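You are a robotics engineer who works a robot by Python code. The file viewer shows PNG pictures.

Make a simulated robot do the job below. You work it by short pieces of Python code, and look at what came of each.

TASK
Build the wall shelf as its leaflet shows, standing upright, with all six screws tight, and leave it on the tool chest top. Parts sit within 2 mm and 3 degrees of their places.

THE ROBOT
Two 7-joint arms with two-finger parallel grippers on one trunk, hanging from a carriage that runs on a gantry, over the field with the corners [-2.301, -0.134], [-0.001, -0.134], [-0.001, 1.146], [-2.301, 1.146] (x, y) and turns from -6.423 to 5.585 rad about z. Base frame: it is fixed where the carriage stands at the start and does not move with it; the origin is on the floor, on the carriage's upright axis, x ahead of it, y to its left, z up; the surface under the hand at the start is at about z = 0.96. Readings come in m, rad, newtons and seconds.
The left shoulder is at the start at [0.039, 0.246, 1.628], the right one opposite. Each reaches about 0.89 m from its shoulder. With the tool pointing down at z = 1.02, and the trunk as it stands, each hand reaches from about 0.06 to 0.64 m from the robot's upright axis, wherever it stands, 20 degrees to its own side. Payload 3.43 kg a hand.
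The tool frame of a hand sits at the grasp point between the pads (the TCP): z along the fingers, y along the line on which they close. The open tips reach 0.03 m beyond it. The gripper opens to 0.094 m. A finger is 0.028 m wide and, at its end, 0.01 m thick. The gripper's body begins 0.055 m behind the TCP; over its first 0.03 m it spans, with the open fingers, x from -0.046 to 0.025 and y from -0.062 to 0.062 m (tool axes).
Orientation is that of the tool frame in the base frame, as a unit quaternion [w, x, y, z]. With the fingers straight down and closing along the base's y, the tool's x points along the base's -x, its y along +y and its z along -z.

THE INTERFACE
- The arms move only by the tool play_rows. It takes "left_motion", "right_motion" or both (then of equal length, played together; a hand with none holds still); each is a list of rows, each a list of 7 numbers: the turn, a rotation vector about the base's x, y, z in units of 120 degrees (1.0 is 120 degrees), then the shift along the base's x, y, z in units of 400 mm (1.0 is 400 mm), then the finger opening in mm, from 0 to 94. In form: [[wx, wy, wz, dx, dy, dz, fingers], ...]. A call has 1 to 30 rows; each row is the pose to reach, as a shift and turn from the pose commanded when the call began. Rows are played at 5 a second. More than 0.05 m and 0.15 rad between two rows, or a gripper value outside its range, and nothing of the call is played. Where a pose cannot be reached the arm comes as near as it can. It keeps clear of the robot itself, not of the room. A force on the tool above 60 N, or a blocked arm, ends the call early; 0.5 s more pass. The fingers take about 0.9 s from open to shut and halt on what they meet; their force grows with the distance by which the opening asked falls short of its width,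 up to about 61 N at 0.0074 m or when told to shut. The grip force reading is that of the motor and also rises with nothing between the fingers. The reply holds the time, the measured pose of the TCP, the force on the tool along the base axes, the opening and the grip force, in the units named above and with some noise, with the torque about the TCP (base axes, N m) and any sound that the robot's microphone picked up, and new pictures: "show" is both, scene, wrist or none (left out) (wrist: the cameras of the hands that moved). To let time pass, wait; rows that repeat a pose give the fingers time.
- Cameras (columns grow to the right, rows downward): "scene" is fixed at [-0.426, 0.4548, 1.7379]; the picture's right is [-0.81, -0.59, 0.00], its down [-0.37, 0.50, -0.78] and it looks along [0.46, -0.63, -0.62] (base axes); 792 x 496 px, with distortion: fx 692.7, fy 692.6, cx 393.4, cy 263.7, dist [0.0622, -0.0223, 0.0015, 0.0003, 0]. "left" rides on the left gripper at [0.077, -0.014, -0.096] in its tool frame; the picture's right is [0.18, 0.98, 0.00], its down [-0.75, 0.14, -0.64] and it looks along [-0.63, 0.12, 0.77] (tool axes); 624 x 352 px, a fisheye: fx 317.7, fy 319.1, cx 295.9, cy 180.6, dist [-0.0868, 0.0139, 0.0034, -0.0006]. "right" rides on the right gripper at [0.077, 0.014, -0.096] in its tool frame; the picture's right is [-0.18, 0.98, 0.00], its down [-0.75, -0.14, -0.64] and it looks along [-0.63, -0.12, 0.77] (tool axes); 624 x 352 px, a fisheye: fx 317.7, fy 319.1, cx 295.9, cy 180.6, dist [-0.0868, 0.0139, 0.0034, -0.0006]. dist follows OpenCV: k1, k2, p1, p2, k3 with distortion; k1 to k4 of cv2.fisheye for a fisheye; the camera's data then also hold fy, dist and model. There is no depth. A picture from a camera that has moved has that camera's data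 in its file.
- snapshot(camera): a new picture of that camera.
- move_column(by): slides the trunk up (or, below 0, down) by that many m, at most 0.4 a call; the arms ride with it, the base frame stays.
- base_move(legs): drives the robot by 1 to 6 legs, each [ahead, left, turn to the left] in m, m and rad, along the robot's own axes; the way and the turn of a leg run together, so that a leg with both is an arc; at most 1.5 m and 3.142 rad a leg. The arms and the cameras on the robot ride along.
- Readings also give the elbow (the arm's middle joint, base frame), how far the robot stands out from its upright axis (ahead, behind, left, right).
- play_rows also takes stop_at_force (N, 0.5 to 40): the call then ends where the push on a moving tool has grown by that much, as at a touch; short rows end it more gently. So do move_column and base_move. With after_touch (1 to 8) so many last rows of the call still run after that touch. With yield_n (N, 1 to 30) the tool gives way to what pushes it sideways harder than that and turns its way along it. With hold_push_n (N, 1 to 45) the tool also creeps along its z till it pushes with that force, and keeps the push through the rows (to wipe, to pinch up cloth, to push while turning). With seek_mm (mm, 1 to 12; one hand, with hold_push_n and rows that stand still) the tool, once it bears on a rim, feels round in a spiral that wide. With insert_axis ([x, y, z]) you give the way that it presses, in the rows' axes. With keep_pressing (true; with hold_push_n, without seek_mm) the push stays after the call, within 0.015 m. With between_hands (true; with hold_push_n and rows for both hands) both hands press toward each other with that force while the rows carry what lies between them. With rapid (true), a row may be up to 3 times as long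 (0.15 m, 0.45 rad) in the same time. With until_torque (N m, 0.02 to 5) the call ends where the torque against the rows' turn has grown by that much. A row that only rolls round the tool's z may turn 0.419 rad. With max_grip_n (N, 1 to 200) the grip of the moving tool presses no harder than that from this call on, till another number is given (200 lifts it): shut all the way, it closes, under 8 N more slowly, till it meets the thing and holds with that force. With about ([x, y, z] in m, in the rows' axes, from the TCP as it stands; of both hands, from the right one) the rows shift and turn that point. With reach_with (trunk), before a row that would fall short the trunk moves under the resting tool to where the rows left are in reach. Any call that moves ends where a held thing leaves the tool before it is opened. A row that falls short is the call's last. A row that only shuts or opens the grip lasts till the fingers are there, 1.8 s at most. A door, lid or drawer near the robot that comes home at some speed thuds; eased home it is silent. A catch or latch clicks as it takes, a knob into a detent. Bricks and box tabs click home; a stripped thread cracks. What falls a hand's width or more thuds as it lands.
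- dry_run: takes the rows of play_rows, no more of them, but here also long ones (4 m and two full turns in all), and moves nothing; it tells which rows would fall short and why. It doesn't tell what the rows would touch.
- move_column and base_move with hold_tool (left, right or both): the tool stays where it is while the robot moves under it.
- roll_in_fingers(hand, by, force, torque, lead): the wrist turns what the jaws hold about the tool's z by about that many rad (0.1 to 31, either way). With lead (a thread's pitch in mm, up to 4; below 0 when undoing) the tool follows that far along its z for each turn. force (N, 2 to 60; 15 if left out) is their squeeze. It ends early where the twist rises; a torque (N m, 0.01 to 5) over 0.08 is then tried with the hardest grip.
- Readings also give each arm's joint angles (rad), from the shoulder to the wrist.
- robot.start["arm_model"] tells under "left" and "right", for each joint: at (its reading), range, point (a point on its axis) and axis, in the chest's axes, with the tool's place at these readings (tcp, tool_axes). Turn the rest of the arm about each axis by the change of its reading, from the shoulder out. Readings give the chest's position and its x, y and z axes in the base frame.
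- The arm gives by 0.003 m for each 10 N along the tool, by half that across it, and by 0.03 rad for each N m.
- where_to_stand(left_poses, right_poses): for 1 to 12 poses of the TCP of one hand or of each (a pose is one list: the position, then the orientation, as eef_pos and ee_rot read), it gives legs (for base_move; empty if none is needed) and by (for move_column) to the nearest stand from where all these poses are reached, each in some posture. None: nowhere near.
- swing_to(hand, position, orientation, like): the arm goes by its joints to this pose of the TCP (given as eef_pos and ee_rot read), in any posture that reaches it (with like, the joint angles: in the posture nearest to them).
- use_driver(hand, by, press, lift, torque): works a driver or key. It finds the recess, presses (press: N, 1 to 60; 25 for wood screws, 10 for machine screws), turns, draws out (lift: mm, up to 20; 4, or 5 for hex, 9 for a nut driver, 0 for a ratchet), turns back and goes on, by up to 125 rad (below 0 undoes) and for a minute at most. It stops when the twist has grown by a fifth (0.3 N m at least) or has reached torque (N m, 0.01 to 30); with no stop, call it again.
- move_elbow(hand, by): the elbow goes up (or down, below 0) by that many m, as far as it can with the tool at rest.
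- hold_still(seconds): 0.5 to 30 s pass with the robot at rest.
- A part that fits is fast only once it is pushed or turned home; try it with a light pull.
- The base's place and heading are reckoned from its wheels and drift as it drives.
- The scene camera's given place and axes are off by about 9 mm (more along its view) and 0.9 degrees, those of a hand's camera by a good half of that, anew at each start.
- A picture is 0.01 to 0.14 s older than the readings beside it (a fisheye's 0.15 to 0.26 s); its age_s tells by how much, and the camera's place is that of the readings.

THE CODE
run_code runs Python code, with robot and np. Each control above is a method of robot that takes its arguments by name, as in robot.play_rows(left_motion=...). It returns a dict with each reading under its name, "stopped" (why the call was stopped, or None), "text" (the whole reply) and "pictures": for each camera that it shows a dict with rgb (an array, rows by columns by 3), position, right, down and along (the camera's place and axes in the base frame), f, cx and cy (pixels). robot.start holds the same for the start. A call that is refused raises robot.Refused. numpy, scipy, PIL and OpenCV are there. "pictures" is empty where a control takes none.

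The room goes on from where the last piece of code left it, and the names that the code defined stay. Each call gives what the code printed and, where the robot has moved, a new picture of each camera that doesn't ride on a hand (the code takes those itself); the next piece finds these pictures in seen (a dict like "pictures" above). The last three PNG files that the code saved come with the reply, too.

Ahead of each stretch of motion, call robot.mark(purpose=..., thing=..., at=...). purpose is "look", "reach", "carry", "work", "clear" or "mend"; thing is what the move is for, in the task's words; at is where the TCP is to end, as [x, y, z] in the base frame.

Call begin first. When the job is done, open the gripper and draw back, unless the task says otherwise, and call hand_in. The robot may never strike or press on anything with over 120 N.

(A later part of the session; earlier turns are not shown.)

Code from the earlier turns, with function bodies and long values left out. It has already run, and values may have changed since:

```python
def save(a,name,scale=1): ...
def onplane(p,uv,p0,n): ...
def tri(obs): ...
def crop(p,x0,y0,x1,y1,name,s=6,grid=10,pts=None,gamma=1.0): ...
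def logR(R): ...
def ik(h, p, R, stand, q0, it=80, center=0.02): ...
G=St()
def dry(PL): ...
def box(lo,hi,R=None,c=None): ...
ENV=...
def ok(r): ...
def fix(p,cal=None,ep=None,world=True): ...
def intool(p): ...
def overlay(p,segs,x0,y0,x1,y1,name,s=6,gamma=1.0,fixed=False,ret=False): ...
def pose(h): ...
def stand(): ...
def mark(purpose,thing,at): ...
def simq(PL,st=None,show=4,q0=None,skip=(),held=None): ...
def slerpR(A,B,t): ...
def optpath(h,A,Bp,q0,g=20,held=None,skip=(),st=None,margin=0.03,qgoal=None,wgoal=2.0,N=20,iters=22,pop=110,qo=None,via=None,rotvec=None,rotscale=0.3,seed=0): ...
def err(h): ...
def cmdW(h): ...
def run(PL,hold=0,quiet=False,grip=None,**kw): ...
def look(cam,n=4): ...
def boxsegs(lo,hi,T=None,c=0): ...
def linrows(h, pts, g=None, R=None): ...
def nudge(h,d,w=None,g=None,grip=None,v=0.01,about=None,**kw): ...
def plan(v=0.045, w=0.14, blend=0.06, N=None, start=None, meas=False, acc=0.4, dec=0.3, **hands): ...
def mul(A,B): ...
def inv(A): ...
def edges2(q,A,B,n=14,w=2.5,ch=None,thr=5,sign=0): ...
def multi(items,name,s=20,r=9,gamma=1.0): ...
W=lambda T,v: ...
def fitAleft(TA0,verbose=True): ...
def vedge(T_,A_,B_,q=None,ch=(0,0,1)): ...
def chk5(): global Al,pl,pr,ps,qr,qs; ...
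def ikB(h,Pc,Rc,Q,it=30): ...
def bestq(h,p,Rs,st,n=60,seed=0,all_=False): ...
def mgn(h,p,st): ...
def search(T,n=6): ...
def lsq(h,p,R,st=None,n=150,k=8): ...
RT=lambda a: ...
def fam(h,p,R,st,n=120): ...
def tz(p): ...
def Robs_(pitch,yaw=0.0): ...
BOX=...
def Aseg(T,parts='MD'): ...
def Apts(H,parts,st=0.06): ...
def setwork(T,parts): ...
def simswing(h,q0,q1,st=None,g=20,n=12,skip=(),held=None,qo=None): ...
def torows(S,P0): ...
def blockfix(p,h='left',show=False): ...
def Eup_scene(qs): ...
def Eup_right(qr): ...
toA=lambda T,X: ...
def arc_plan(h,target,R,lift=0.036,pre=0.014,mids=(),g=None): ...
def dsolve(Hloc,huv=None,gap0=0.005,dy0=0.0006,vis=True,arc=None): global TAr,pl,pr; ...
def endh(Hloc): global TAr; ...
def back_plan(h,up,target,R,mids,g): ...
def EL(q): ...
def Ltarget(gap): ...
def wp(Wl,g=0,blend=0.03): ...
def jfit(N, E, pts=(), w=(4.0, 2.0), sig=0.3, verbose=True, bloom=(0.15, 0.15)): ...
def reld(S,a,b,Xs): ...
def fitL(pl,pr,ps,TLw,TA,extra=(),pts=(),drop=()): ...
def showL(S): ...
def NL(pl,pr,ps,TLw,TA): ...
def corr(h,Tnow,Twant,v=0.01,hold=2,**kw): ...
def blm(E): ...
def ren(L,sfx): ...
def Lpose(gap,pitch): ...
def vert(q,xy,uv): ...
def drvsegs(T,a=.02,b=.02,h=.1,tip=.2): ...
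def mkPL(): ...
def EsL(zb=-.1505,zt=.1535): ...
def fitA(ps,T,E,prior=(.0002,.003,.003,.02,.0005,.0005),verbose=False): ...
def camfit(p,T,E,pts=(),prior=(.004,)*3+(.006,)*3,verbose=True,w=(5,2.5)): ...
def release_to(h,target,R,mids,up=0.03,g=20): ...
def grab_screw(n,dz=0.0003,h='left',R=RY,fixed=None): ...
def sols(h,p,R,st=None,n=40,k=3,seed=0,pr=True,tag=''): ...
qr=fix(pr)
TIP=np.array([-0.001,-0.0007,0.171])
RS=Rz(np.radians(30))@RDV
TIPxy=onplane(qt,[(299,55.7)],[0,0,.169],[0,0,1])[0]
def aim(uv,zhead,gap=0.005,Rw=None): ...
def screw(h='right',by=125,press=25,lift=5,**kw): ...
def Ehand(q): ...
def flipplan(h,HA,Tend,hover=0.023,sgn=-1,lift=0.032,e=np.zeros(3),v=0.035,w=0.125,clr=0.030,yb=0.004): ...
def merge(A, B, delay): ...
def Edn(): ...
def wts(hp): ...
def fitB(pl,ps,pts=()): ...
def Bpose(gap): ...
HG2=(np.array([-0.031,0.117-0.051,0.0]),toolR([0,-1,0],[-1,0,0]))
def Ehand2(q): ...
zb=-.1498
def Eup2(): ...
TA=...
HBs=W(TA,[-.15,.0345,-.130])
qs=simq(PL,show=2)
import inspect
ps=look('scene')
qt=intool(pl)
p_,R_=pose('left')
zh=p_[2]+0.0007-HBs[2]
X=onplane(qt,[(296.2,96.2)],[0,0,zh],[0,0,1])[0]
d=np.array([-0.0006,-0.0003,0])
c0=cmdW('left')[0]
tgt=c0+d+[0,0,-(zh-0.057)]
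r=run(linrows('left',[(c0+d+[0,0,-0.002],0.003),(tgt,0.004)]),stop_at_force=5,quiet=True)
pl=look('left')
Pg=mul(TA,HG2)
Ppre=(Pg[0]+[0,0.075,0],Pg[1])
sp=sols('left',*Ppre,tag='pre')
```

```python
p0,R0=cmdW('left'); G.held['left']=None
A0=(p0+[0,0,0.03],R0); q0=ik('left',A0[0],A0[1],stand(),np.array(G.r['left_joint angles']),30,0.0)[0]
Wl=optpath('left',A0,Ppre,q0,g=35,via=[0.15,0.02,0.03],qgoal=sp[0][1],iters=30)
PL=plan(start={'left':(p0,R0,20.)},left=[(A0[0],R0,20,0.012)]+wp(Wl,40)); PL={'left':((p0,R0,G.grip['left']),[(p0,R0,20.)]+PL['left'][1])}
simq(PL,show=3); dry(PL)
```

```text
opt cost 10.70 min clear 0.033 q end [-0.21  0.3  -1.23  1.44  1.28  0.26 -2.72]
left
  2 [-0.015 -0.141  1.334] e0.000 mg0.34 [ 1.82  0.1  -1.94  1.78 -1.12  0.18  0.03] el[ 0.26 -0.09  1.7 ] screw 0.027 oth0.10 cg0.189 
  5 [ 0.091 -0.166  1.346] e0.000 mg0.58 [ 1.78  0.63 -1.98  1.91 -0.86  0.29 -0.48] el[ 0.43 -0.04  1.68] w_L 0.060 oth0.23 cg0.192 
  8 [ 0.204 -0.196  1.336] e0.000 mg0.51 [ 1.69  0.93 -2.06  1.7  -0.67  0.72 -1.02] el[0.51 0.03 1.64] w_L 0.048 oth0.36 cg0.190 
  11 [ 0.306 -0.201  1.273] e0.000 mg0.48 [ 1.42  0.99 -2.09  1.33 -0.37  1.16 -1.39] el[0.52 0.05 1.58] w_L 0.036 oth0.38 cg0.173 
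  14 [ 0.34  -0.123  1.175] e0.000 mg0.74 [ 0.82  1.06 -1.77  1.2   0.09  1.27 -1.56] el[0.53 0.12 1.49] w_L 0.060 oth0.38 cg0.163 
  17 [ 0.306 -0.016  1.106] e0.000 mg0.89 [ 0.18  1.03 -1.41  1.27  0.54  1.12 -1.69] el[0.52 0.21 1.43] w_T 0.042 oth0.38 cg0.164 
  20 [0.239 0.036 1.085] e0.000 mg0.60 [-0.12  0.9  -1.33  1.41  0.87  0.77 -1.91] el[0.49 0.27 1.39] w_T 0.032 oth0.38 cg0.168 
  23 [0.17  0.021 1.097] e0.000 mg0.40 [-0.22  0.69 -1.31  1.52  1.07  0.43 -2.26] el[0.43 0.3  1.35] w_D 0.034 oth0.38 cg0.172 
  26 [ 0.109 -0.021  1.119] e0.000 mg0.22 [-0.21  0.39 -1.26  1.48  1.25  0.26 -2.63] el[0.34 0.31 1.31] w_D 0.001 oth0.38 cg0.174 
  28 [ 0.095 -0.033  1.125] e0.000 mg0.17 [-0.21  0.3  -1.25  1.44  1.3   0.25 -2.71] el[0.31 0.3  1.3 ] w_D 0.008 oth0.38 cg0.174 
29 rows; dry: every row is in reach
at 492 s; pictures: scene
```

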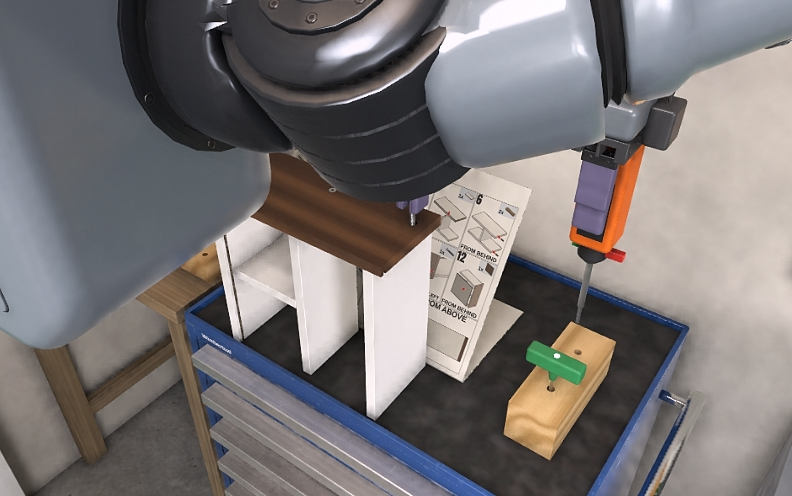

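```python
Ppre=(Pg[0]+[0,0.105,0],Pg[1]); sp=sols('left',*Ppre,tag='pre')
Wl=optpath('left',A0,Ppre,q0,g=35,via=[0.15,0.02,0.03],qgoal=sp[0][1],iters=30)
PL=plan(start={'left':(p0,R0,20.)},left=[(A0[0],R0,20,0.012)]+wp(Wl,40)); PL={'left':((p0,R0,G.grip['left']),[(p0,R0,20.)]+PL['left'][1])}
simq(PL,show=2); dry(PL)
```

```text
pre  mg0.24 [-0.34  0.28 -1.13  1.48  1.22  0.37 -2.76] el[0.3  0.34 1.31] | mg0.16 [-0.77 -0.19 -0.23  1.62 -0.01  0.69  2.85] el[0.16 0.45 1.37] 
opt cost 10.42 min clear 0.032 q end [-0.29  0.3  -1.21  1.46  1.29  0.32 -2.73]
left
  1 [-0.03  -0.137  1.315] e0.000 mg0.32 [ 1.79  0.   -1.97  1.71 -1.15  0.17  0.08] el[ 0.23 -0.09  1.69] screw 0.007 oth0.08 cg0.189 
  3 [-0.019 -0.115  1.338] e0.000 mg0.42 [ 1.8   0.19 -1.91  1.89 -1.05  0.15 -0.02] el[ 0.29 -0.09  1.69] screw 0.035 oth0.11 cg0.189 
  5 [-0.004 -0.083  1.343] e0.000 mg0.45 [ 1.74  0.42 -1.9   2.07 -0.88  0.13 -0.22] el[ 0.37 -0.07  1.67] screw 0.056 oth0.13 cg0.188 
  7 [ 0.012 -0.047  1.34 ] e0.000 mg0.31 [ 1.65  0.63 -1.92  2.2  -0.69  0.11 -0.5 ] el[ 0.43 -0.04  1.64] w_L 0.051 oth0.18 cg0.187 
  9 [ 0.028 -0.008  1.326] e0.000 mg0.23 [ 1.52  0.81 -1.99  2.28 -0.5   0.13 -0.86] el[ 0.48 -0.    1.6 ] w_L 0.044 oth0.24 cg0.187 
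  11 [0.043 0.032 1.3  ] e0.000 mg0.23 [ 1.37  0.94 -2.08  2.29 -0.31  0.21 -1.29] el[0.51 0.04 1.57] w_L 0.042 oth0.29 cg0.186 
  13 [0.057 0.068 1.265] e0.000 mg0.31 [ 1.2   0.99 -2.18  2.2  -0.13  0.37 -1.71] el[0.52 0.07 1.54] w_L 0.034 oth0.34 cg0.181 
  15 [0.07  0.1   1.221] e0.000 mg0.33 [ 1.02  0.95 -2.24  2.03  0.05  0.6  -2.05] el[0.51 0.08 1.5 ] w_L 0.035 oth0.38 cg0.170 
  17 [0.083 0.122 1.168] e0.000 mg0.34 [ 0.79  0.86 -2.23  1.76  0.28  0.86 -2.26] el[0.49 0.1  1.44] w_L 0.069 oth0.38 cg0.155 
  19 [0.092 0.126 1.117] e0.000 mg0.53 [ 0.46  0.75 -2.04  1.44  0.56  1.08 -2.29] el[0.46 0.14 1.38] w_T 0.099 oth0.38 cg0.143 
  21 [0.096 0.111 1.09 ] e0.000 mg0.71 [ 0.16  0.67 -1.72  1.23  0.75  1.17 -2.23] el[0.43 0.21 1.35] w_T 0.107 oth0.38 cg0.140 
  23 [0.097 0.09  1.083] e0.000 mg0.60 [-0.02  0.61 -1.5   1.19  0.87  1.1  -2.22] el[0.41 0.25 1.33] rimF 0.100 oth0.38 cg0.144 
  25 [0.097 0.068 1.087] e0.000 mg0.50 [-0.13  0.57 -1.39  1.24  0.97  0.92 -2.26] el[0.4  0.28 1.33] w_M 0.080 oth0.38 cg0.151 
  27 [0.097 0.046 1.096] e0.000 mg0.41 [-0.2   0.52 -1.34  1.33  1.06  0.71 -2.36] el[0.38 0.3  1.32] w_M 0.058 oth0.38 cg0.158 
  29 [0.096 0.024 1.108] e0.000 mg0.31 [-0.25  0.45 -1.29  1.42  1.16  0.5  -2.51] el[0.36 0.32 1.32] w_D 0.040 oth0.38 cg0.165 
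  31 [0.095 0.005 1.12 ] e0.000 mg0.22 [-0.28  0.35 -1.23  1.46  1.25  0.36 -2.67] el[0.33 0.33 1.31] w_D 0.027 oth0.38 cg0.169 
  33 [ 0.095 -0.003  1.125] e0.000 mg0.18 [-0.29  0.3  -1.21  1.46  1.29  0.32 -2.73] el[0.31 0.33 1.31] w_D 0.023 oth0.38 cg0.171 
34 rows; dry: every row is in reach
at 492 s; pictures: scene
```

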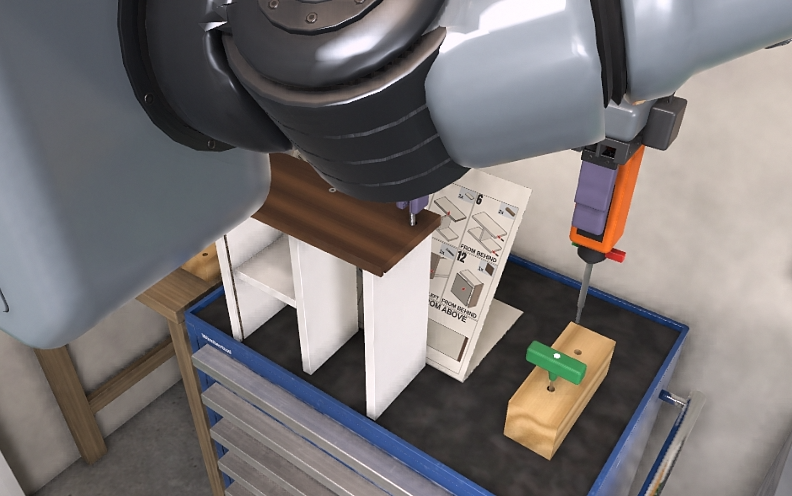

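```python
mark('reach','middle shelf',Ppre[0])
r=ok(run(PL,max_grip_n=200))
pl=look('left'); ps=look('scene'); save(pl['rgb'],'a.png',1.5); print(G.r['left_joint angles'])
```

```text
t 496.0 stopped: None
  > left joints allow a turn about the tool's z of: [0.873, -5.585]
  > stops so far: 1
  left p [0.0696, 0.1132, 1.1958] F [-0.6, -0.3, 0.1] T [0.03, -0.01, 0.0] open 0.0403 gf 0.0 q [0.871, 0.918, -2.189, 1.913, 0.108, 0.716, -2.192] el [0.5016, 0.0943, 1.4699]
t 500.0 stopped: None
  > left joints allow a turn about the tool's z of: [0.349, -4.887]
  > stops so far: 1
  left p [0.0877, -0.0038, 1.1241] F [-0.2, -0.8, -0.4] T [-0.03, -0.03, 0.02] open 0.0403 gf 0.0 q [-0.311, 0.278, -1.175, 1.461, 1.257, 0.346, -2.749] el [0.3014, 0.3363, 1.3064]
  pose left [ 0.0891 -0.0027  1.1238] err [-5.6 -0.  -1.   0.8  6.3  2. ]
[-0.311, 0.278, -1.175, 1.461, 1.257, 0.346, -2.749]
at 500 s; pictures: scene, a.png
```

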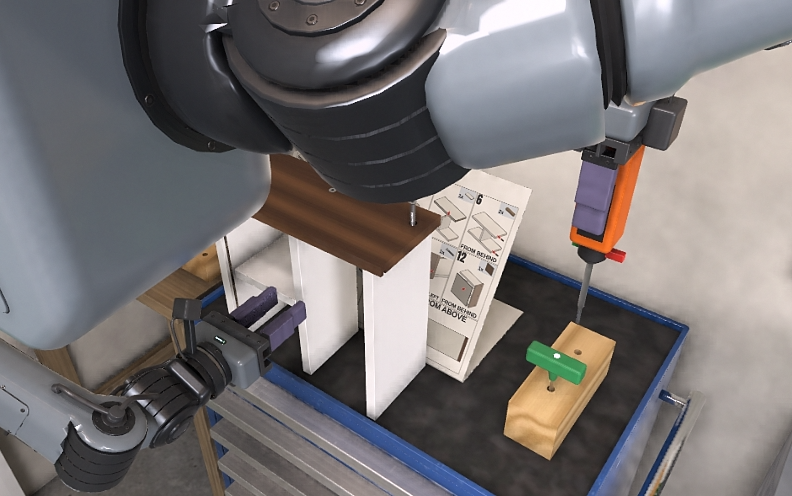

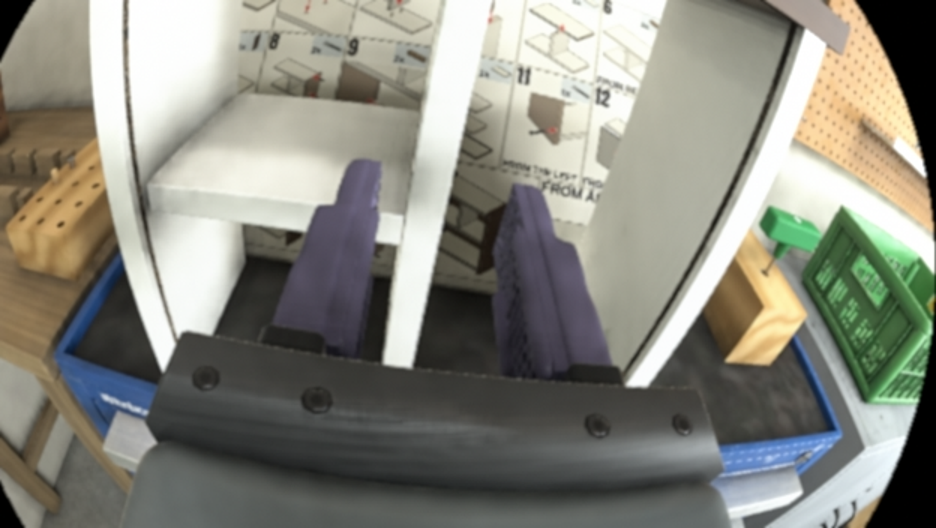

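```python
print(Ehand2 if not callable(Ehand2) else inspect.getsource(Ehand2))
segs=[]
for k in 'MDTLB': segs+=[(W(TA,a).ravel(),W(TA,b).ravel(),i) for (a,b,*_),i in zip(boxsegs(*BOX[k]),[0]*12)]
overlay(pl,segs,40,0,600,300,'a.png',s=2)
```

```text
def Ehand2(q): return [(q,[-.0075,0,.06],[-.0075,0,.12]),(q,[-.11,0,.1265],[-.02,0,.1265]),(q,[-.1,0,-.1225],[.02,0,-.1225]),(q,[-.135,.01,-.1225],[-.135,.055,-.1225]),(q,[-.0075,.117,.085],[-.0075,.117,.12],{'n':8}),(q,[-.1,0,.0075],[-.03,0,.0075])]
at 500 s; pictures: a.png
```

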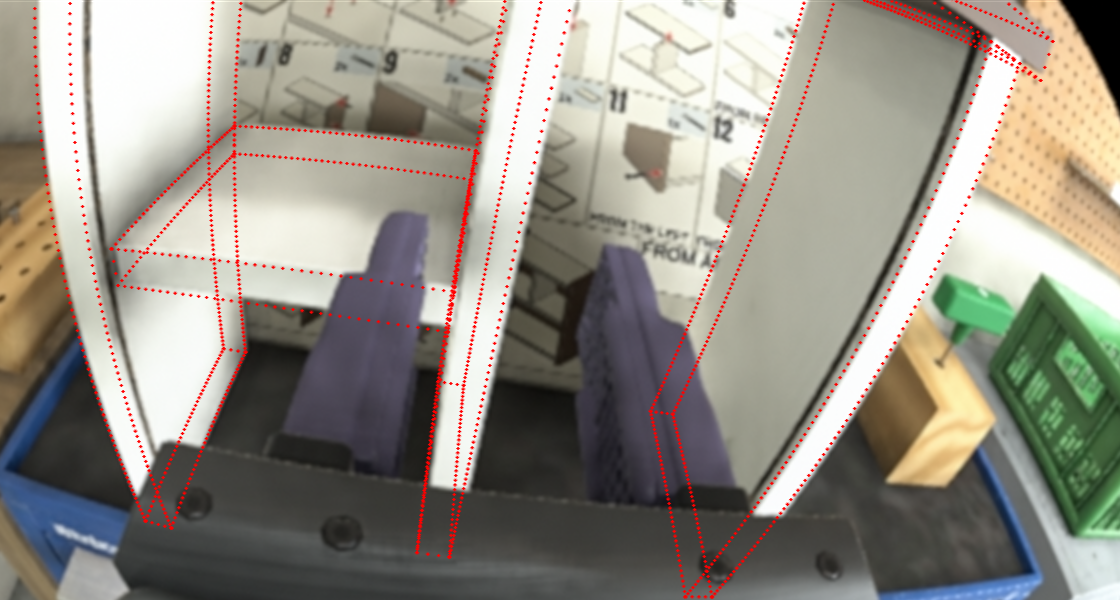

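```python
Eg=[([-.09,.117,-.0075],[.06,.117,-.0075]),([-.09,.117,.0075],[-.03,.117,.0075]),([.0075,.117,.085],[.0075,.117,.12],{'n':8}),([-.0075,0,.03],[-.0075,0,.115]),([-.09,0,.1265],[-.02,0,.1265]),([-.09,0,-.1225],[-.02,0,-.1225]),([-.09,.13,.1415],[.05,.13,.1415]),([-.11,.13,-.1375],[.02,.13,-.1375])]
Tt,qc=camfit(pl,TA,Eg,w=(6,3)); print(Tt[0],(logR(Tt[1]@Pg[1].T)*1000).round(1),'meas',pose('left')[0],'cmd',cmdW('left')[0])
overlay(qc,segs,40,0,600,300,'a.png',s=2,fixed=True)
```

```text
c [ 1.49  0.13 -2.44 -4.72 -3.07 -0.66]
A [-0. -0. -0. -0.  0.  0.]
bloom 0.13 [(14, -0.21, 0.24), (14, 0.03, 1.08), (8, 0.03, 0.2), (14, -0.05, 0.16), (8, 0.63, 0.21), (14, -0.59, 0.46), (14, -0.2, 0.2), (12, 0.25, 0.19)]
[ 0.0906 -0.0026  1.1214] [-3.9  3.2  1.3] meas [ 0.0891 -0.0027  1.1238] cmd [ 0.0947 -0.0027  1.1249]
at 500 s; pictures: a.png
```

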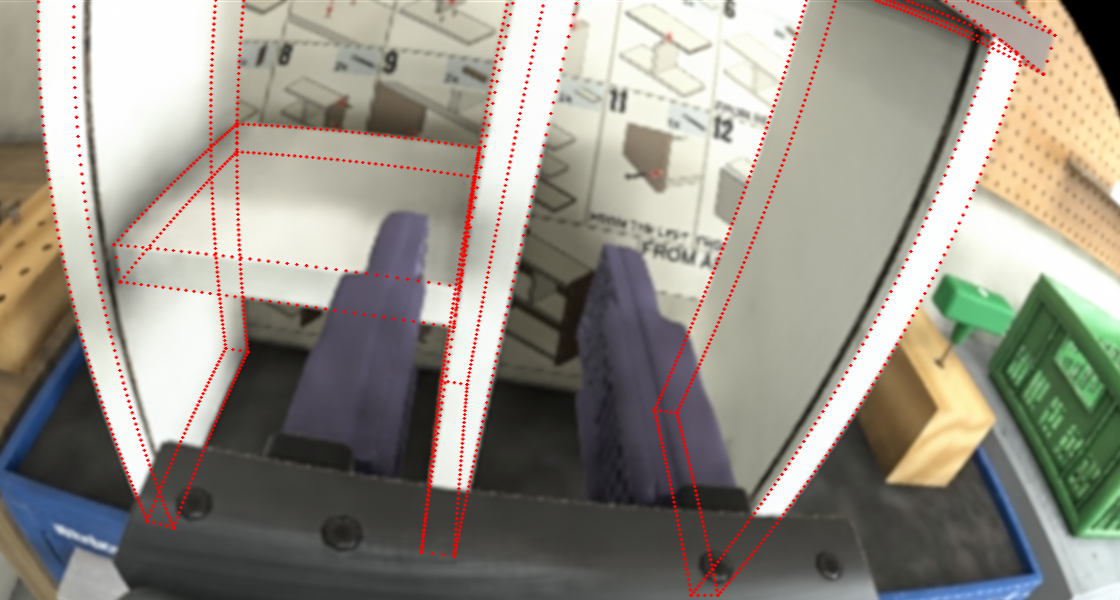

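```python
c0,Rc=cmdW('left'); dcor=np.array([0.0025,0,0.003])
PL=plan(v=0.03,left=[(Pg[0]+dcor,Pg[1],36)])
simq(PL,show=3,skip=('w_M',))
mark('reach','middle shelf',Pg[0])
r=ok(run(PL,hold=1))
pl=look('left'); save(pl['rgb'],'a.png',1.5)
overlay(pl,segs,40,0,600,300,'b.png',s=2)
```

```text
left
  2 [ 0.096 -0.061  1.127] e0.000 mg0.25 [-0.21  0.28 -1.13  1.45  1.18  0.27 -2.75] el[0.31 0.3  1.3 ] w_D 0.009 oth0.38 cg0.174 
  5 [ 0.097 -0.108  1.128] e0.000 mg0.26 [-0.14  0.26 -1.1   1.41  1.12  0.21 -2.75] el[0.3  0.27 1.29] w_D 0.002 oth0.37 cg0.176 
t 501.9 stopped: None
  > left joints allow a turn about the tool's z of: [0.349, -4.189]
  > stops so far: 1
  left p [0.0926, -0.1087, 1.1272] F [-0.2, 0.4, 0.2] T [0.02, 0.02, 0.0] open 0.0403 gf 0.2 q [-0.138, 0.244, -1.094, 1.407, 1.117, 0.22, -2.747] el [0.2969, 0.2763, 1.2926]
  pose left [ 0.0931 -0.1076  1.1276] err [-4.   0.1 -0.2 -2.2  6.6  3.2]
at 502 s; pictures: scene, a.png, b.png
```

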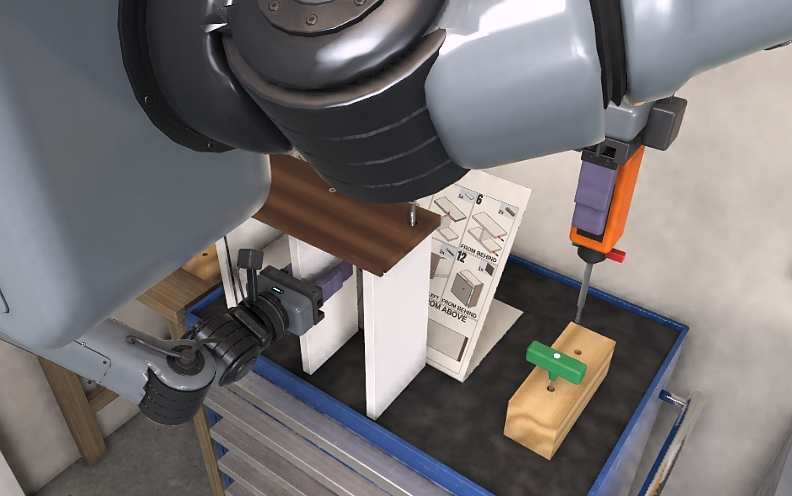

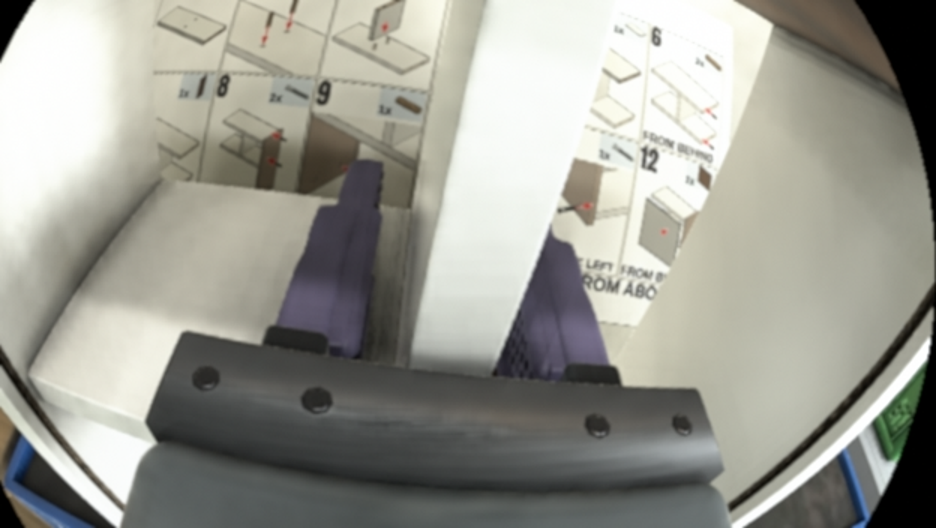

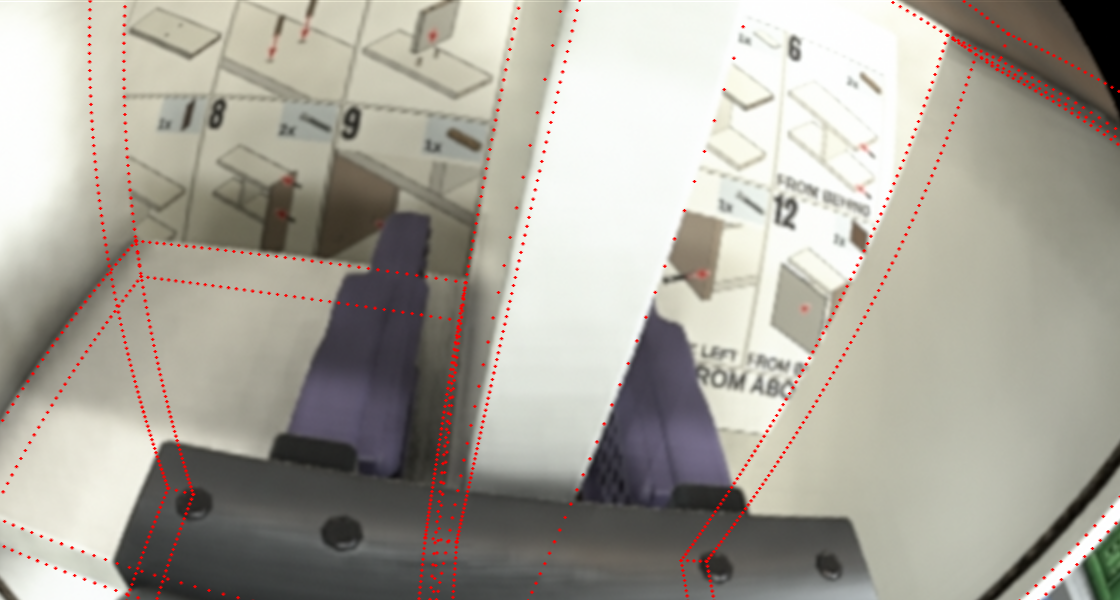

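```python
Eg2=[([-.085,.117,-.0075],[-.06,.117,-.0075]),([-.085,.117,.0075],[-.06,.117,.0075]),([-.0075,0,.055],[-.0075,0,.115]),([-.09,0,.1265],[-.02,0,.1265]),([-.11,0,-.1225],[-.02,0,-.1225]),([-.09,0,.0075],[-.02,0,.0075]),([-.135,.01,-.1225],[-.135,.05,-.1225])]
Tt,qc=camfit(pl,TA,Eg2,w=(6,3)); print(Tt[0],(logR(Tt[1]@Pg[1].T)*1000).round(1),'want',Pg[0]); print(mul(inv(TA),Tt)[0])
overlay(qc,segs,40,0,600,300,'b.png',s=2,fixed=True)
```

```text
c [ 0.32  0.14 -1.37 -6.85  4.24  0.57]
A [-0. -0. -0.  0. -0.  0.]
bloom -0.16 [(14, 0.48, 0.45), (14, -0.48, 0.2), (14, 0.07, 0.22), (7, 0.74, 0.97), (14, -1.08, 1.3), (8, 0.18, 0.2), (14, 0.01, 0.43)]
[ 0.0934 -0.1074  1.1262] [-9.1 10.8  3.7] want [ 0.0947 -0.1077  1.1249]
[-0.0324  0.0662 -0.0012]
at 502 s; pictures: b.png
```

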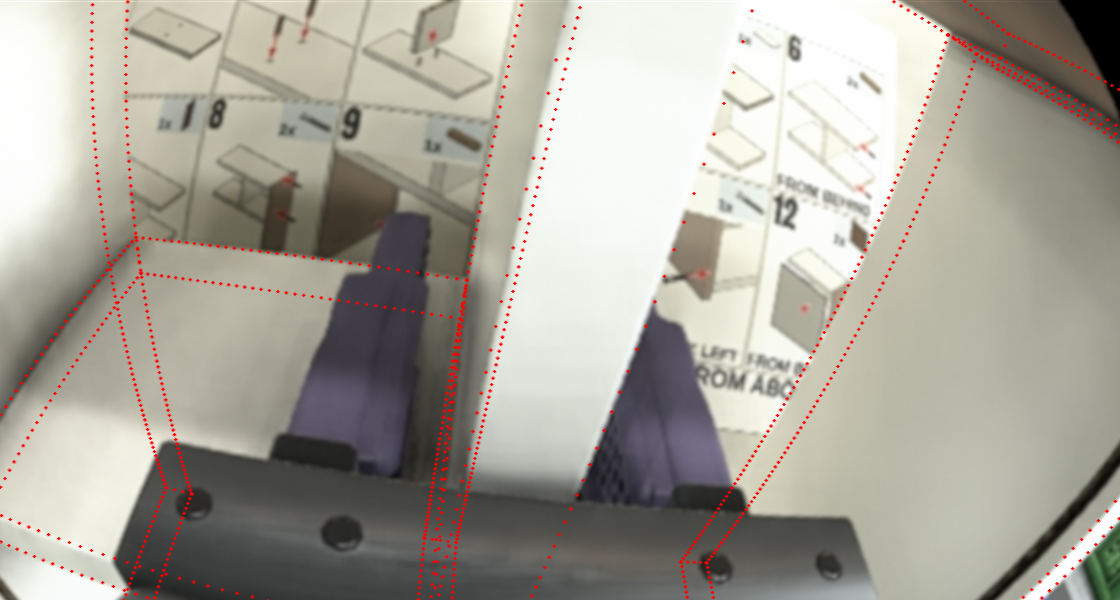

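```python
mark('work','middle shelf',Pg[0])
r=ok(nudge('left',[0.0005,0,0],grip=0,max_grip_n=200)); print(r['left_opening'])
zhead=HBs[2]+0.0336
tgt=np.array([HBs[0],HBs[1],zhead+0.009])-RS@TIP; print(tgt, cmdW('right')[0])
p0,R0=cmdW('right')
PL=plan(right=[(np.array([-0.17,-0.125,tgt[2]+0.012]),slerpR(R0,RS,0.5),None,0.06),(tgt+[-0.02,0,0.012],RS,None,0.02),(tgt,RS,None)])
simq(PL,show=2); dry(PL)
```

```text
t 502.8 stopped: None
  > left joints allow a turn about the tool's z of: [0.349, -4.189]
  > stops so far: 1
  left p [0.0929, -0.1086, 1.1272] F [0.0, -0.3, 0.0] T [0.04, -0.02, -0.08] open 0.0193 gf 61.1 q [-0.138, 0.246, -1.096, 1.408, 1.115, 0.218, -2.749] el [0.2963, 0.2756, 1.2908]
  pose left [ 0.0932 -0.1073  1.1274] err [-4.5  0.4 -0.5 -1.2  4.8  0.8]
0.0193
[-0.0339 -0.1403  1.4574] [-0.2658 -0.1127  1.4006]
right
  1 [-0.235 -0.117  1.423] e0.000 mg0.15 [ 2.2   0.91 -2.1   2.29 -1.31  0.27 -1.86] el[-0.49  0.01  1.75] screw 0.213 oth0.37 cg0.181 | held key 0.165
  3 [-0.165 -0.126  1.461] e0.000 mg0.18 [ 2.22  0.7  -1.99  2.22 -1.29  0.39 -1.89] el[-0.43 -0.02  1.78] screw 0.187 oth0.35 cg0.179 | held w_L 0.118
  5 [-0.086 -0.136  1.469] e0.000 mg0.23 [ 2.18  0.46 -1.93  2.08 -1.24  0.44 -1.95] el[-0.36 -0.06  1.8 ] screw 0.164 oth0.31 cg0.177 | held screw 0.051
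  7 [-0.04  -0.14   1.461] e0.000 mg0.25 [ 2.15  0.33 -1.92  1.99 -1.21  0.44 -1.97] el[-0.32 -0.07  1.8 ] screw 0.153 oth0.28 cg0.176 | held screw 0.012
  8 [-0.034 -0.14   1.457] e0.000 mg0.26 [ 2.14  0.31 -1.92  1.98 -1.21  0.43 -1.96] el[-0.31 -0.07  1.8 ] screw 0.150 oth0.28 cg0.177 | held screw 0.009
9 rows; dry: every row is in reach
at 503 s; pictures: scene
```

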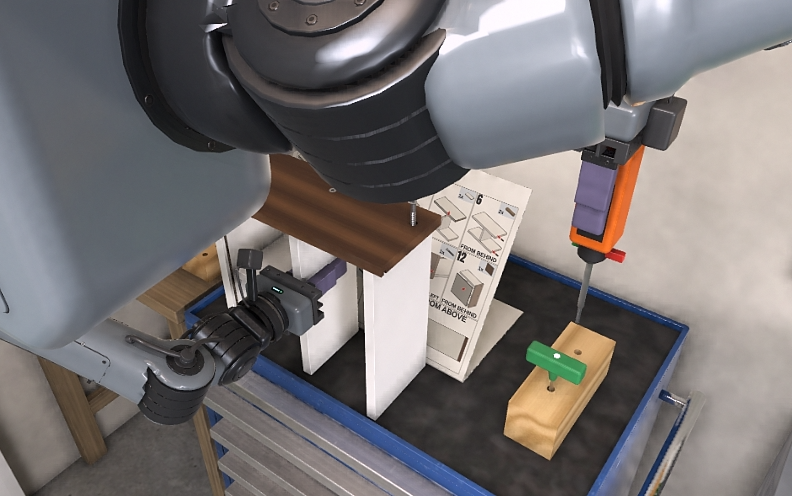

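```python
tg=tgt+[0,0,0.005]
PL=plan(right=[(np.array([-0.17,-0.125,tg[2]+0.010]),slerpR(R0,RS,0.5),None,0.06),(tg+[-0.02,0,0.010],RS,None,0.02),(tg,RS,None)])
mark('carry','electric driver',tg)
r=ok(run(PL,hold=1)); pr=look('right'); crop(pr,265,25,335,95,'a.png',s=10,grid=5,gamma=0.8)
```

```text
t 505.0 stopped: None
  > right joints allow a turn about the tool's z of: [4.887, -1.047]
  > stops so far: 1
  right p [-0.0349, -0.1423, 1.4583] F [-0.3, 0.5, -3.7] T [0.03, -0.01, 0.02] open 0.0458 gf 60.9 q [2.168, 0.307, -1.95, 1.984, -1.173, 0.443, -1.953] el [-0.3104, -0.072, 1.8019]
  pose right [-0.0357 -0.1411  1.4584] err [-1.8 -0.7 -3.9 -1.5  1.4 -3.3]
at 508 s; pictures: scene, a.png
```

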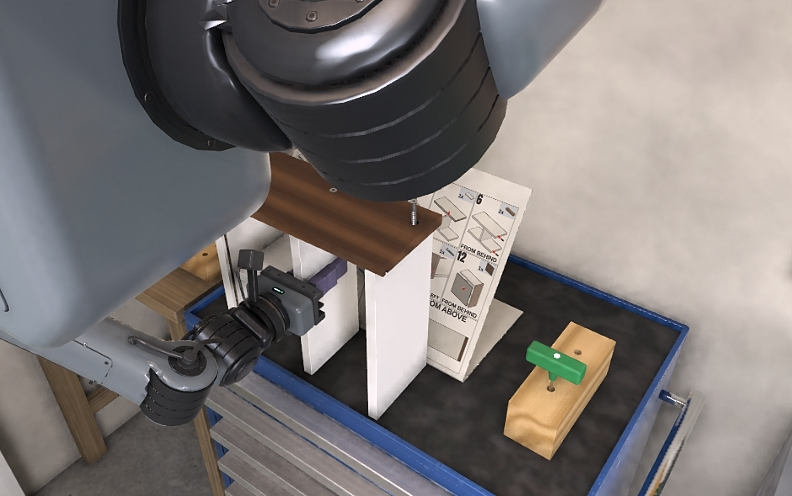

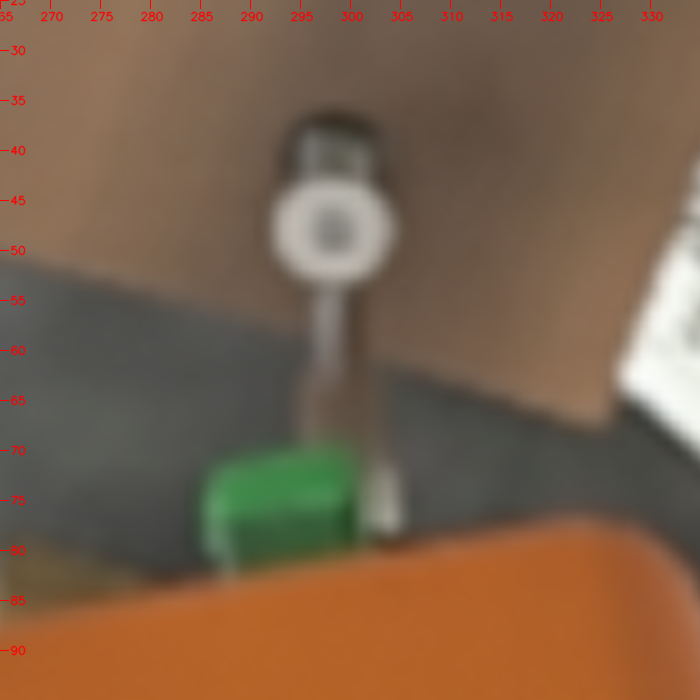

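```python
mark('reach','screw',pose('right')[0]+[0,0,-0.005])
aim((298.3,47.9),zhead); pr=look('right'); crop(pr,265,25,335,95,'a.png',s=10,grid=5,gamma=0.8,pts=[(299,55.7)]); print(pose('right')[0],err('right'), logR(pose('right')[1]@RS.T))
```

```text
head [0.0022 0.0001 0.1811] move [ 3.5329  1.7602 -5.0857] turn [ 1.5503 -1.4136  0.    ]
[-0.0328 -0.1387  1.4524] [-2.1  0.2 -4.9 -1.9  2.7 -3.7] [-0.0003  0.0013 -0.0037]
at 513 s; pictures: scene, a.png
```

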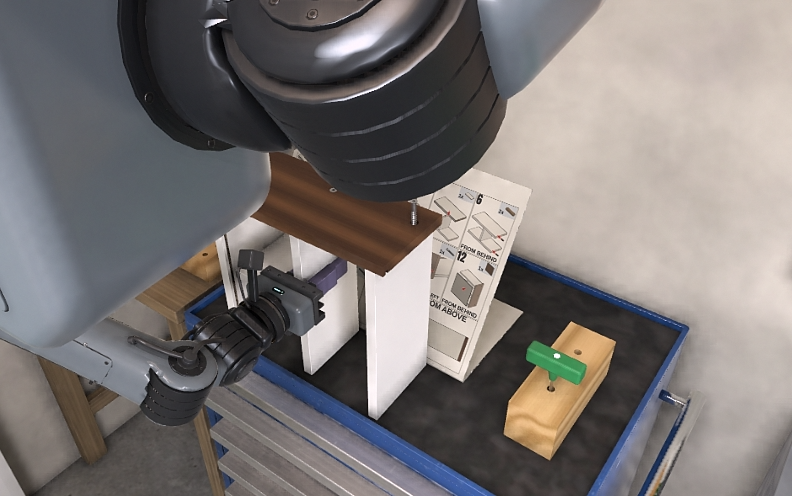

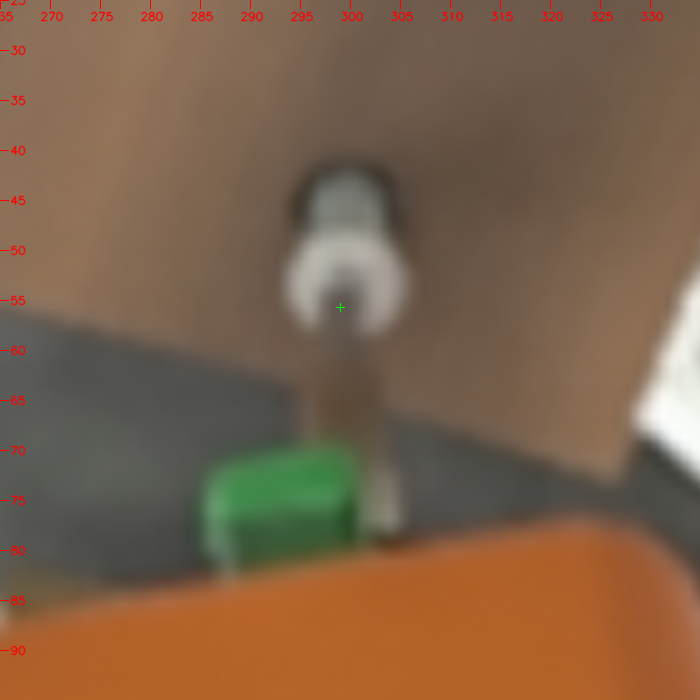

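```python
p_,R_=pose('right'); print(onplane(intool(pr),[(299.6,53.6)],[0,0,p_[2]-zhead],[0,0,1]))
mark('work','screw',p_+[0,0,-0.040])
r=screw(); print(r['stopped'],pose('right')[0],r['left_force']); pr=look('right'); crop(pr,255,15,345,105,'a.png',s=8,grid=10,gamma=0.8)
```

```text
[[-0.0017  0.0004  0.175 ]]
t 555.0 stopped: the twist has grown
  > heard: click
  > stops so far: 1
  > turned: 0.0
  left p [0.0923, -0.1081, 1.1265] F [-0.6, 2.4, 0.9] T [1.04, -0.18, -0.16] open 0.0188 gf 61.3 q [-0.136, 0.243, -1.096, 1.398, 1.115, 0.229, -2.744] el [0.2926, 0.2741, 1.2955]
  right p [-0.0356, -0.1403, 1.4244] F [0.8, -1.5, -3.5] T [-0.19, 0.02, -0.01] open 0.0458 gf 60.8 q [2.094, 0.293, -1.97, 1.977, -1.162, 0.382, -1.991] el [-0.3029, -0.0855, 1.7819]
ops so far: 1
turned: 0.0
stopped: the twist has grown
the twist has grown [-0.0356 -0.14    1.4252] [-0.6, 2.4, 0.9]
at 558 s; pictures: scene, a.png
```

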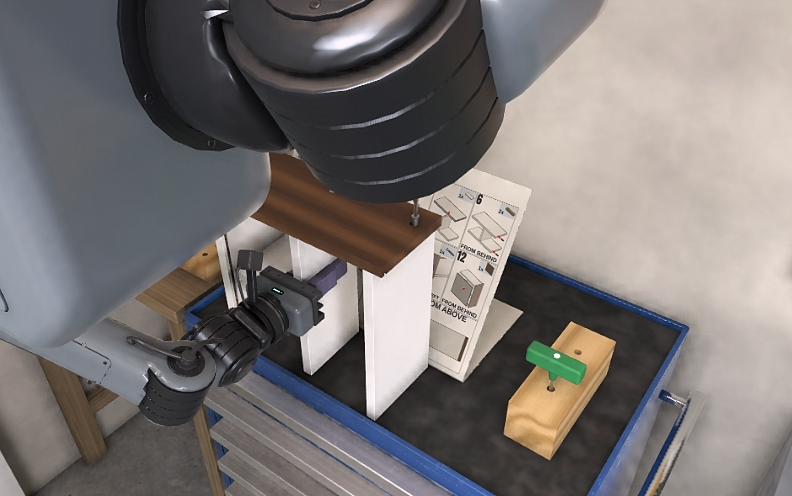

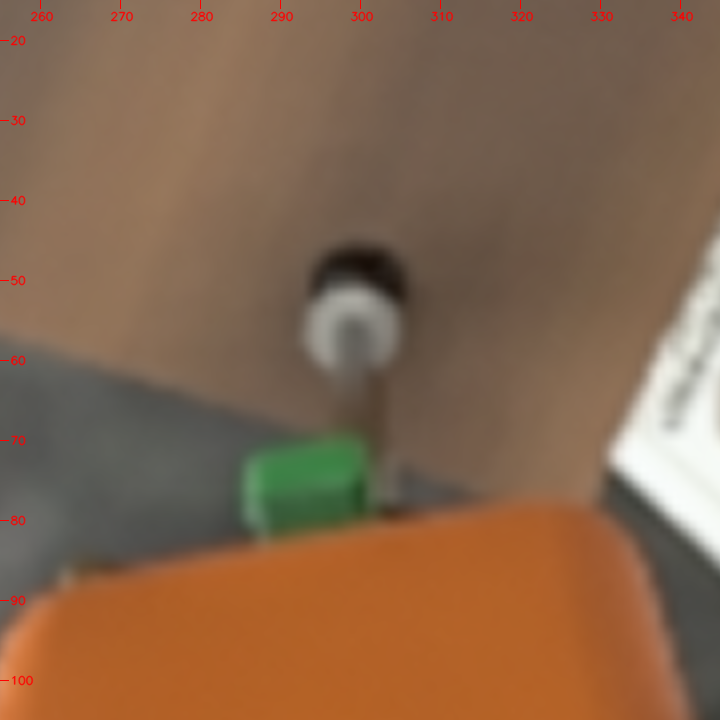

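```python
print(r['text']); ps=look('scene'); crop(ps,385,190,450,255,'b.png',s=10,grid=10,gamma=0.8); pl=look('left'); save(pl['rgb'],'c.png',1.5)
print(type(G.log),len(G.log))
```

```text
time_s: 555.0
left_eef_pos: [0.0923, -0.1081, 1.1265]
left_ee_rot: [0.499, 0.502, -0.495, 0.504]
left_force: [-0.6, 2.4, 0.9]
left_ft_torque: [1.04, -0.18, -0.16]
left_opening: 0.0188
left_grasp_force: 61.3
left_joint angles: [-0.136, 0.243, -1.096, 1.398, 1.115, 0.229, -2.744]
left_elbow: [0.2926, 0.2741, 1.2955]
right_eef_pos: [-0.0356, -0.1403, 1.4244]
right_ee_rot: [-0.009, 0.96, 0.278, -0.001]
right_force: [0.8, -1.5, -3.5]
right_ft_torque: [-0.19, 0.02, -0.01]
right_opening: 0.0458
right_grasp_force: 60.8
right_joint angles: [2.094, 0.293, -1.97, 1.977, -1.162, 0.382, -1.991]
right_elbow: [-0.3029, -0.0855, 1.7819]
trunk travel left (down, up): [-0.78, 0.001]
robot x, y, heading: [-0.0066, 0.2681, -1.516]
stands out: [0.462, 0.094, 0.381, 0.385]
chest position: [-0.0064, 0.2671, 1.6282]
chest axes: [[0.0555, -0.9985, -0.0003], [0.9985, 0.0555, 0.0], [0.0, -0.0003, 1.0]]
heard: click
stops so far: 1
turned: 0.0
stopped: the twist has grown
<class 'list'> 175
at 559 s; pictures: b.png, c.png
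```

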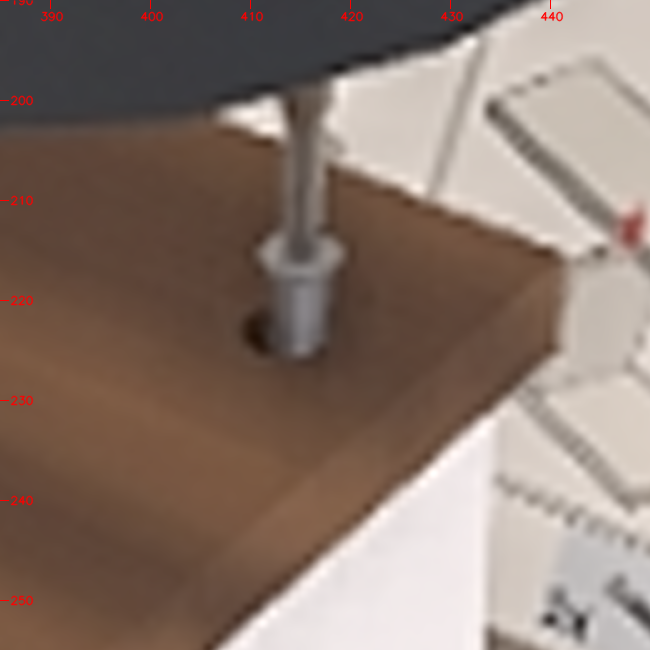

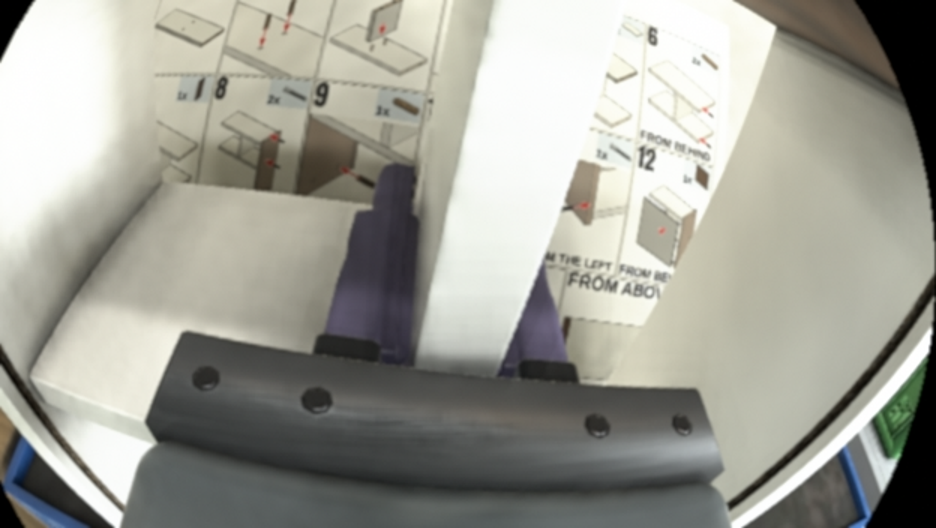

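```python
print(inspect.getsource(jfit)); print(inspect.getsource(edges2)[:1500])
qs=fix(ps); qr=fix(pr)
print('head',tri([(qs,(415,215.7)),(qr,(298.8,56.2))]) if False else None)
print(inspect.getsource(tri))
overlay(ps,segs,280,170,480,430,'a.png',s=4)
```

```text
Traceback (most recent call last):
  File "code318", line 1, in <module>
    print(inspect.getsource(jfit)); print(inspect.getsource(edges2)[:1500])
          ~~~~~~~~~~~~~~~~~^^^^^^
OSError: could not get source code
at 559 s; pictures: none, as the robot has not moved
```

```python
qs=fix(ps); qr=fix(pr)
overlay(ps,segs,280,170,480,430,'a.png',s=4)
print([l for l in G.log[-3:]] if not isinstance(G.log[-1],dict) else list(G.log[-1].keys()))
```

```text
(N, E, pts=(), w=(4.0, 2.0), sig=0.3, verbose=True, bloom=(0.15, 0.15))
['stopped', 'text', 'time_s', 'left_eef_pos', 'left_ee_rot', 'left_force', 'left_ft_torque', 'left_opening', 'left_grasp_force', 'left_joint angles', 'left_elbow', 'right_eef_pos', 'right_ee_rot', 'right_force', 'right_ft_torque', 'right_opening', 'right_grasp_force', 'right_joint angles', 'right_elbow', 'trunk travel left (down, up)', 'robot x, y, heading', 'stands out', 'chest position', 'chest axes', 'heard', 'stops so far', 'turned']
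at 559 s; pictures: a.png
```

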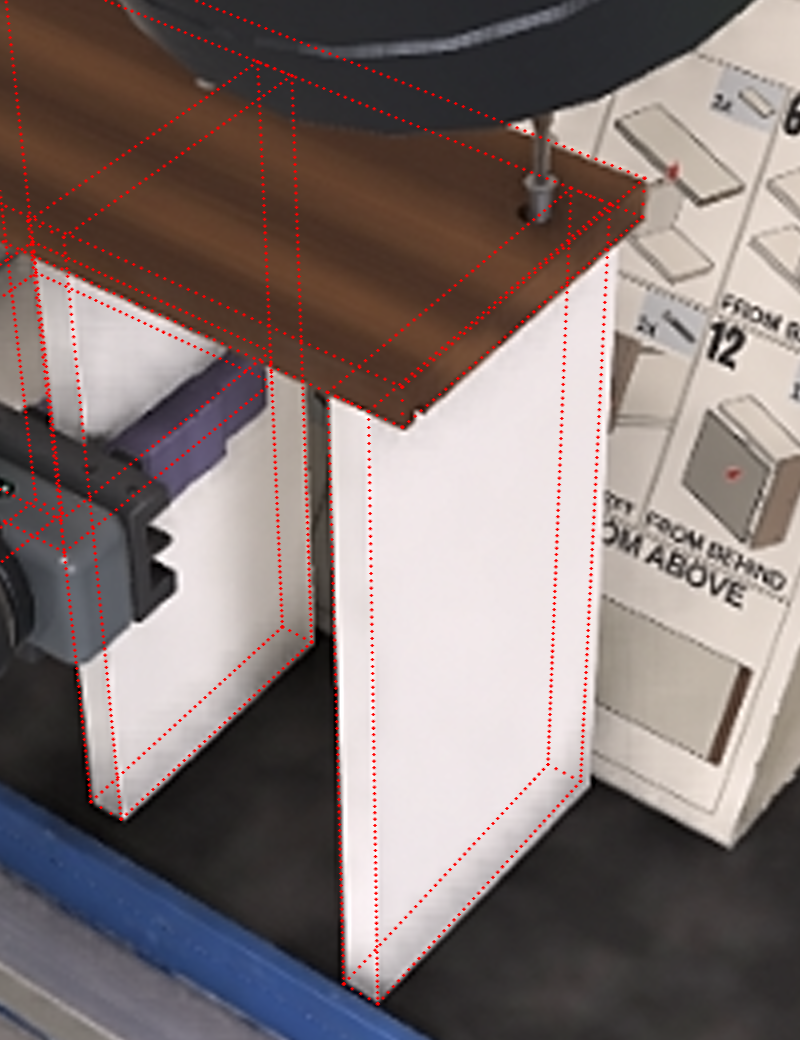

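```python
for l in G.log:
    if 'turned' in l: print(l['time_s'],l['stopped'],l.get('heard'),l['right_eef_pos'],l['right_force'],l['right_ft_torque'],l['left_force'],l['left_ft_torque'])
print(tri([(qs,(415,215.7)),(qr,(298.8,56.2))]), tri([(qs,(413.3,222.7)),(qr,(299.6,51.7))]))
EA=[('s','A',[.135,.01,-.0075],[.135,.11,-.0075]),('s','A',[.06,.117,.0075],[.125,.117,.0075]),('s','A',[-.135,.13,-.11],[-.135,.13,-.02]),('s','A',[-.135,.02,zb],[-.135,.115,zb]),('s','A',[-.15,0,-.145],[-.15,0,-.125],{'n':6}),('s','A',[.06,0,-.0075],[.125,0,-.0075])]
EB=[('s','B',[.135,.01,-.1375],[.135,.12,-.1375]),('s','B',[-.11,0,-.1375],[-.03,0,-.1375]),('s','B',[.06,0,-.1375],[.125,0,-.1375]),('s','B',[-.1,.13,-.1225],[.125,.13,-.1225])]
S=jfit({'s':dict(q=qs,prior=(1e-5,)*6),'A':dict(T=TA,prior=(.0002,.003,.003,.02,.002,.002),about=(0,.06,0)),'B':dict(T=TA,prior=(.0002,.001,.001,.05,.002,.002),about=(0,.09,-.13))},EA+EB,w=(4,2))
reld(S,'B','A',[(-.135,.09,-.13),(-.135,.0345,-.13),(-.135,0,-.13),(-.135,.13,-.13)]);
```

```text
383.5 the twist has grown click [-0.0195, -0.1411, 1.4125] [1.1, 0.9, -4.1] [0.2, -0.28, -0.01] [-1.1, -0.2, 0.2] [-0.13, -0.07, 0.03]
411.2 the twist has grown click [0.1149, -0.1348, 1.4142] [-0.1, 0.9, -3.3] [0.06, -0.02, 0.01] [-0.5, 1.4, -0.3] [-0.2, -0.04, 0.03]
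555.0 the twist has grown click [-0.0356, -0.1403, 1.4244] [0.8, -1.5, -3.5] [-0.19, 0.02, -0.01] [-0.6, 2.4, 0.9] [1.04, -0.18, -0.16]
(array([-0.039 , -0.1386,  1.2556]), [array([-0.1,  0. ]), array([0.1, 0.2])]) (array([-0.0375, -0.1384,  1.2446]), [array([ 0.3, -0.1]), array([-0.1, -0.3])])
s [ 0.  0.  0. -0. -0.  0.]
A [ 0.04  0.33 -1.51  3.15 -0.67 -1.46]
B [ 0.01 -0.41 -1.28 28.35  0.43 -0.05]
bloom 0.05 [(14, 0.07, 0.08), (14, -0.15, 0.07), (14, -0.03, 0.18), (14, 0.01, 0.07), (6, -0.1, 0.07), (14, 0.01, 0.11), (14, -0.06, 0.12), (14, 0.02, 0.12), (14, -0.02, 0.12), (14, -0.06, 0.09)]
rel (mm, part axes)
 [[-0.17 -1.34  0.29]
 [-0.09 -1.32 -1.11]
 [-0.04 -1.31 -1.98]
 [-0.22 -1.35  1.3 ]] sd [[0.37, 0.75, 0.64], [0.37, 0.75, 0.6], [0.39, 0.75, 0.61], [0.41, 0.75, 0.71]] rot [25.2  1.1  1.4]
at 559 s; pictures: none, as the robot has not moved
```

```python
print(err('left'),err('right'))
tipv=np.r_[TIPxy[:2],.171]
mark('mend','screw',pose('right')[0]+[0,0,-0.003])
c0=cmdW('right')[0]
r=run(linrows('right',[(c0+[0,0,-0.006],0.001)]),stop_at_force=5,quiet=True); print(r['stopped'],r['right_force'],r['right_ft_torque'],pose('right')[0])
```

```text
[-5.   0.3 -0.8 -7.2  3.3 -2.2] [ 0.2  0.1 -0.2 -1.5 -0.9 -0.1]
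stopped in row 4 (right hand): the force on the tool changed by as much as was asked; the commanded pose now lies on the row's line, as far along as the tool got [-0.3, -1.1, -3.6] [-0.06, -0.04, 0.21] [-0.0357 -0.1406  1.425 ]
at 560 s; pictures: scene
```

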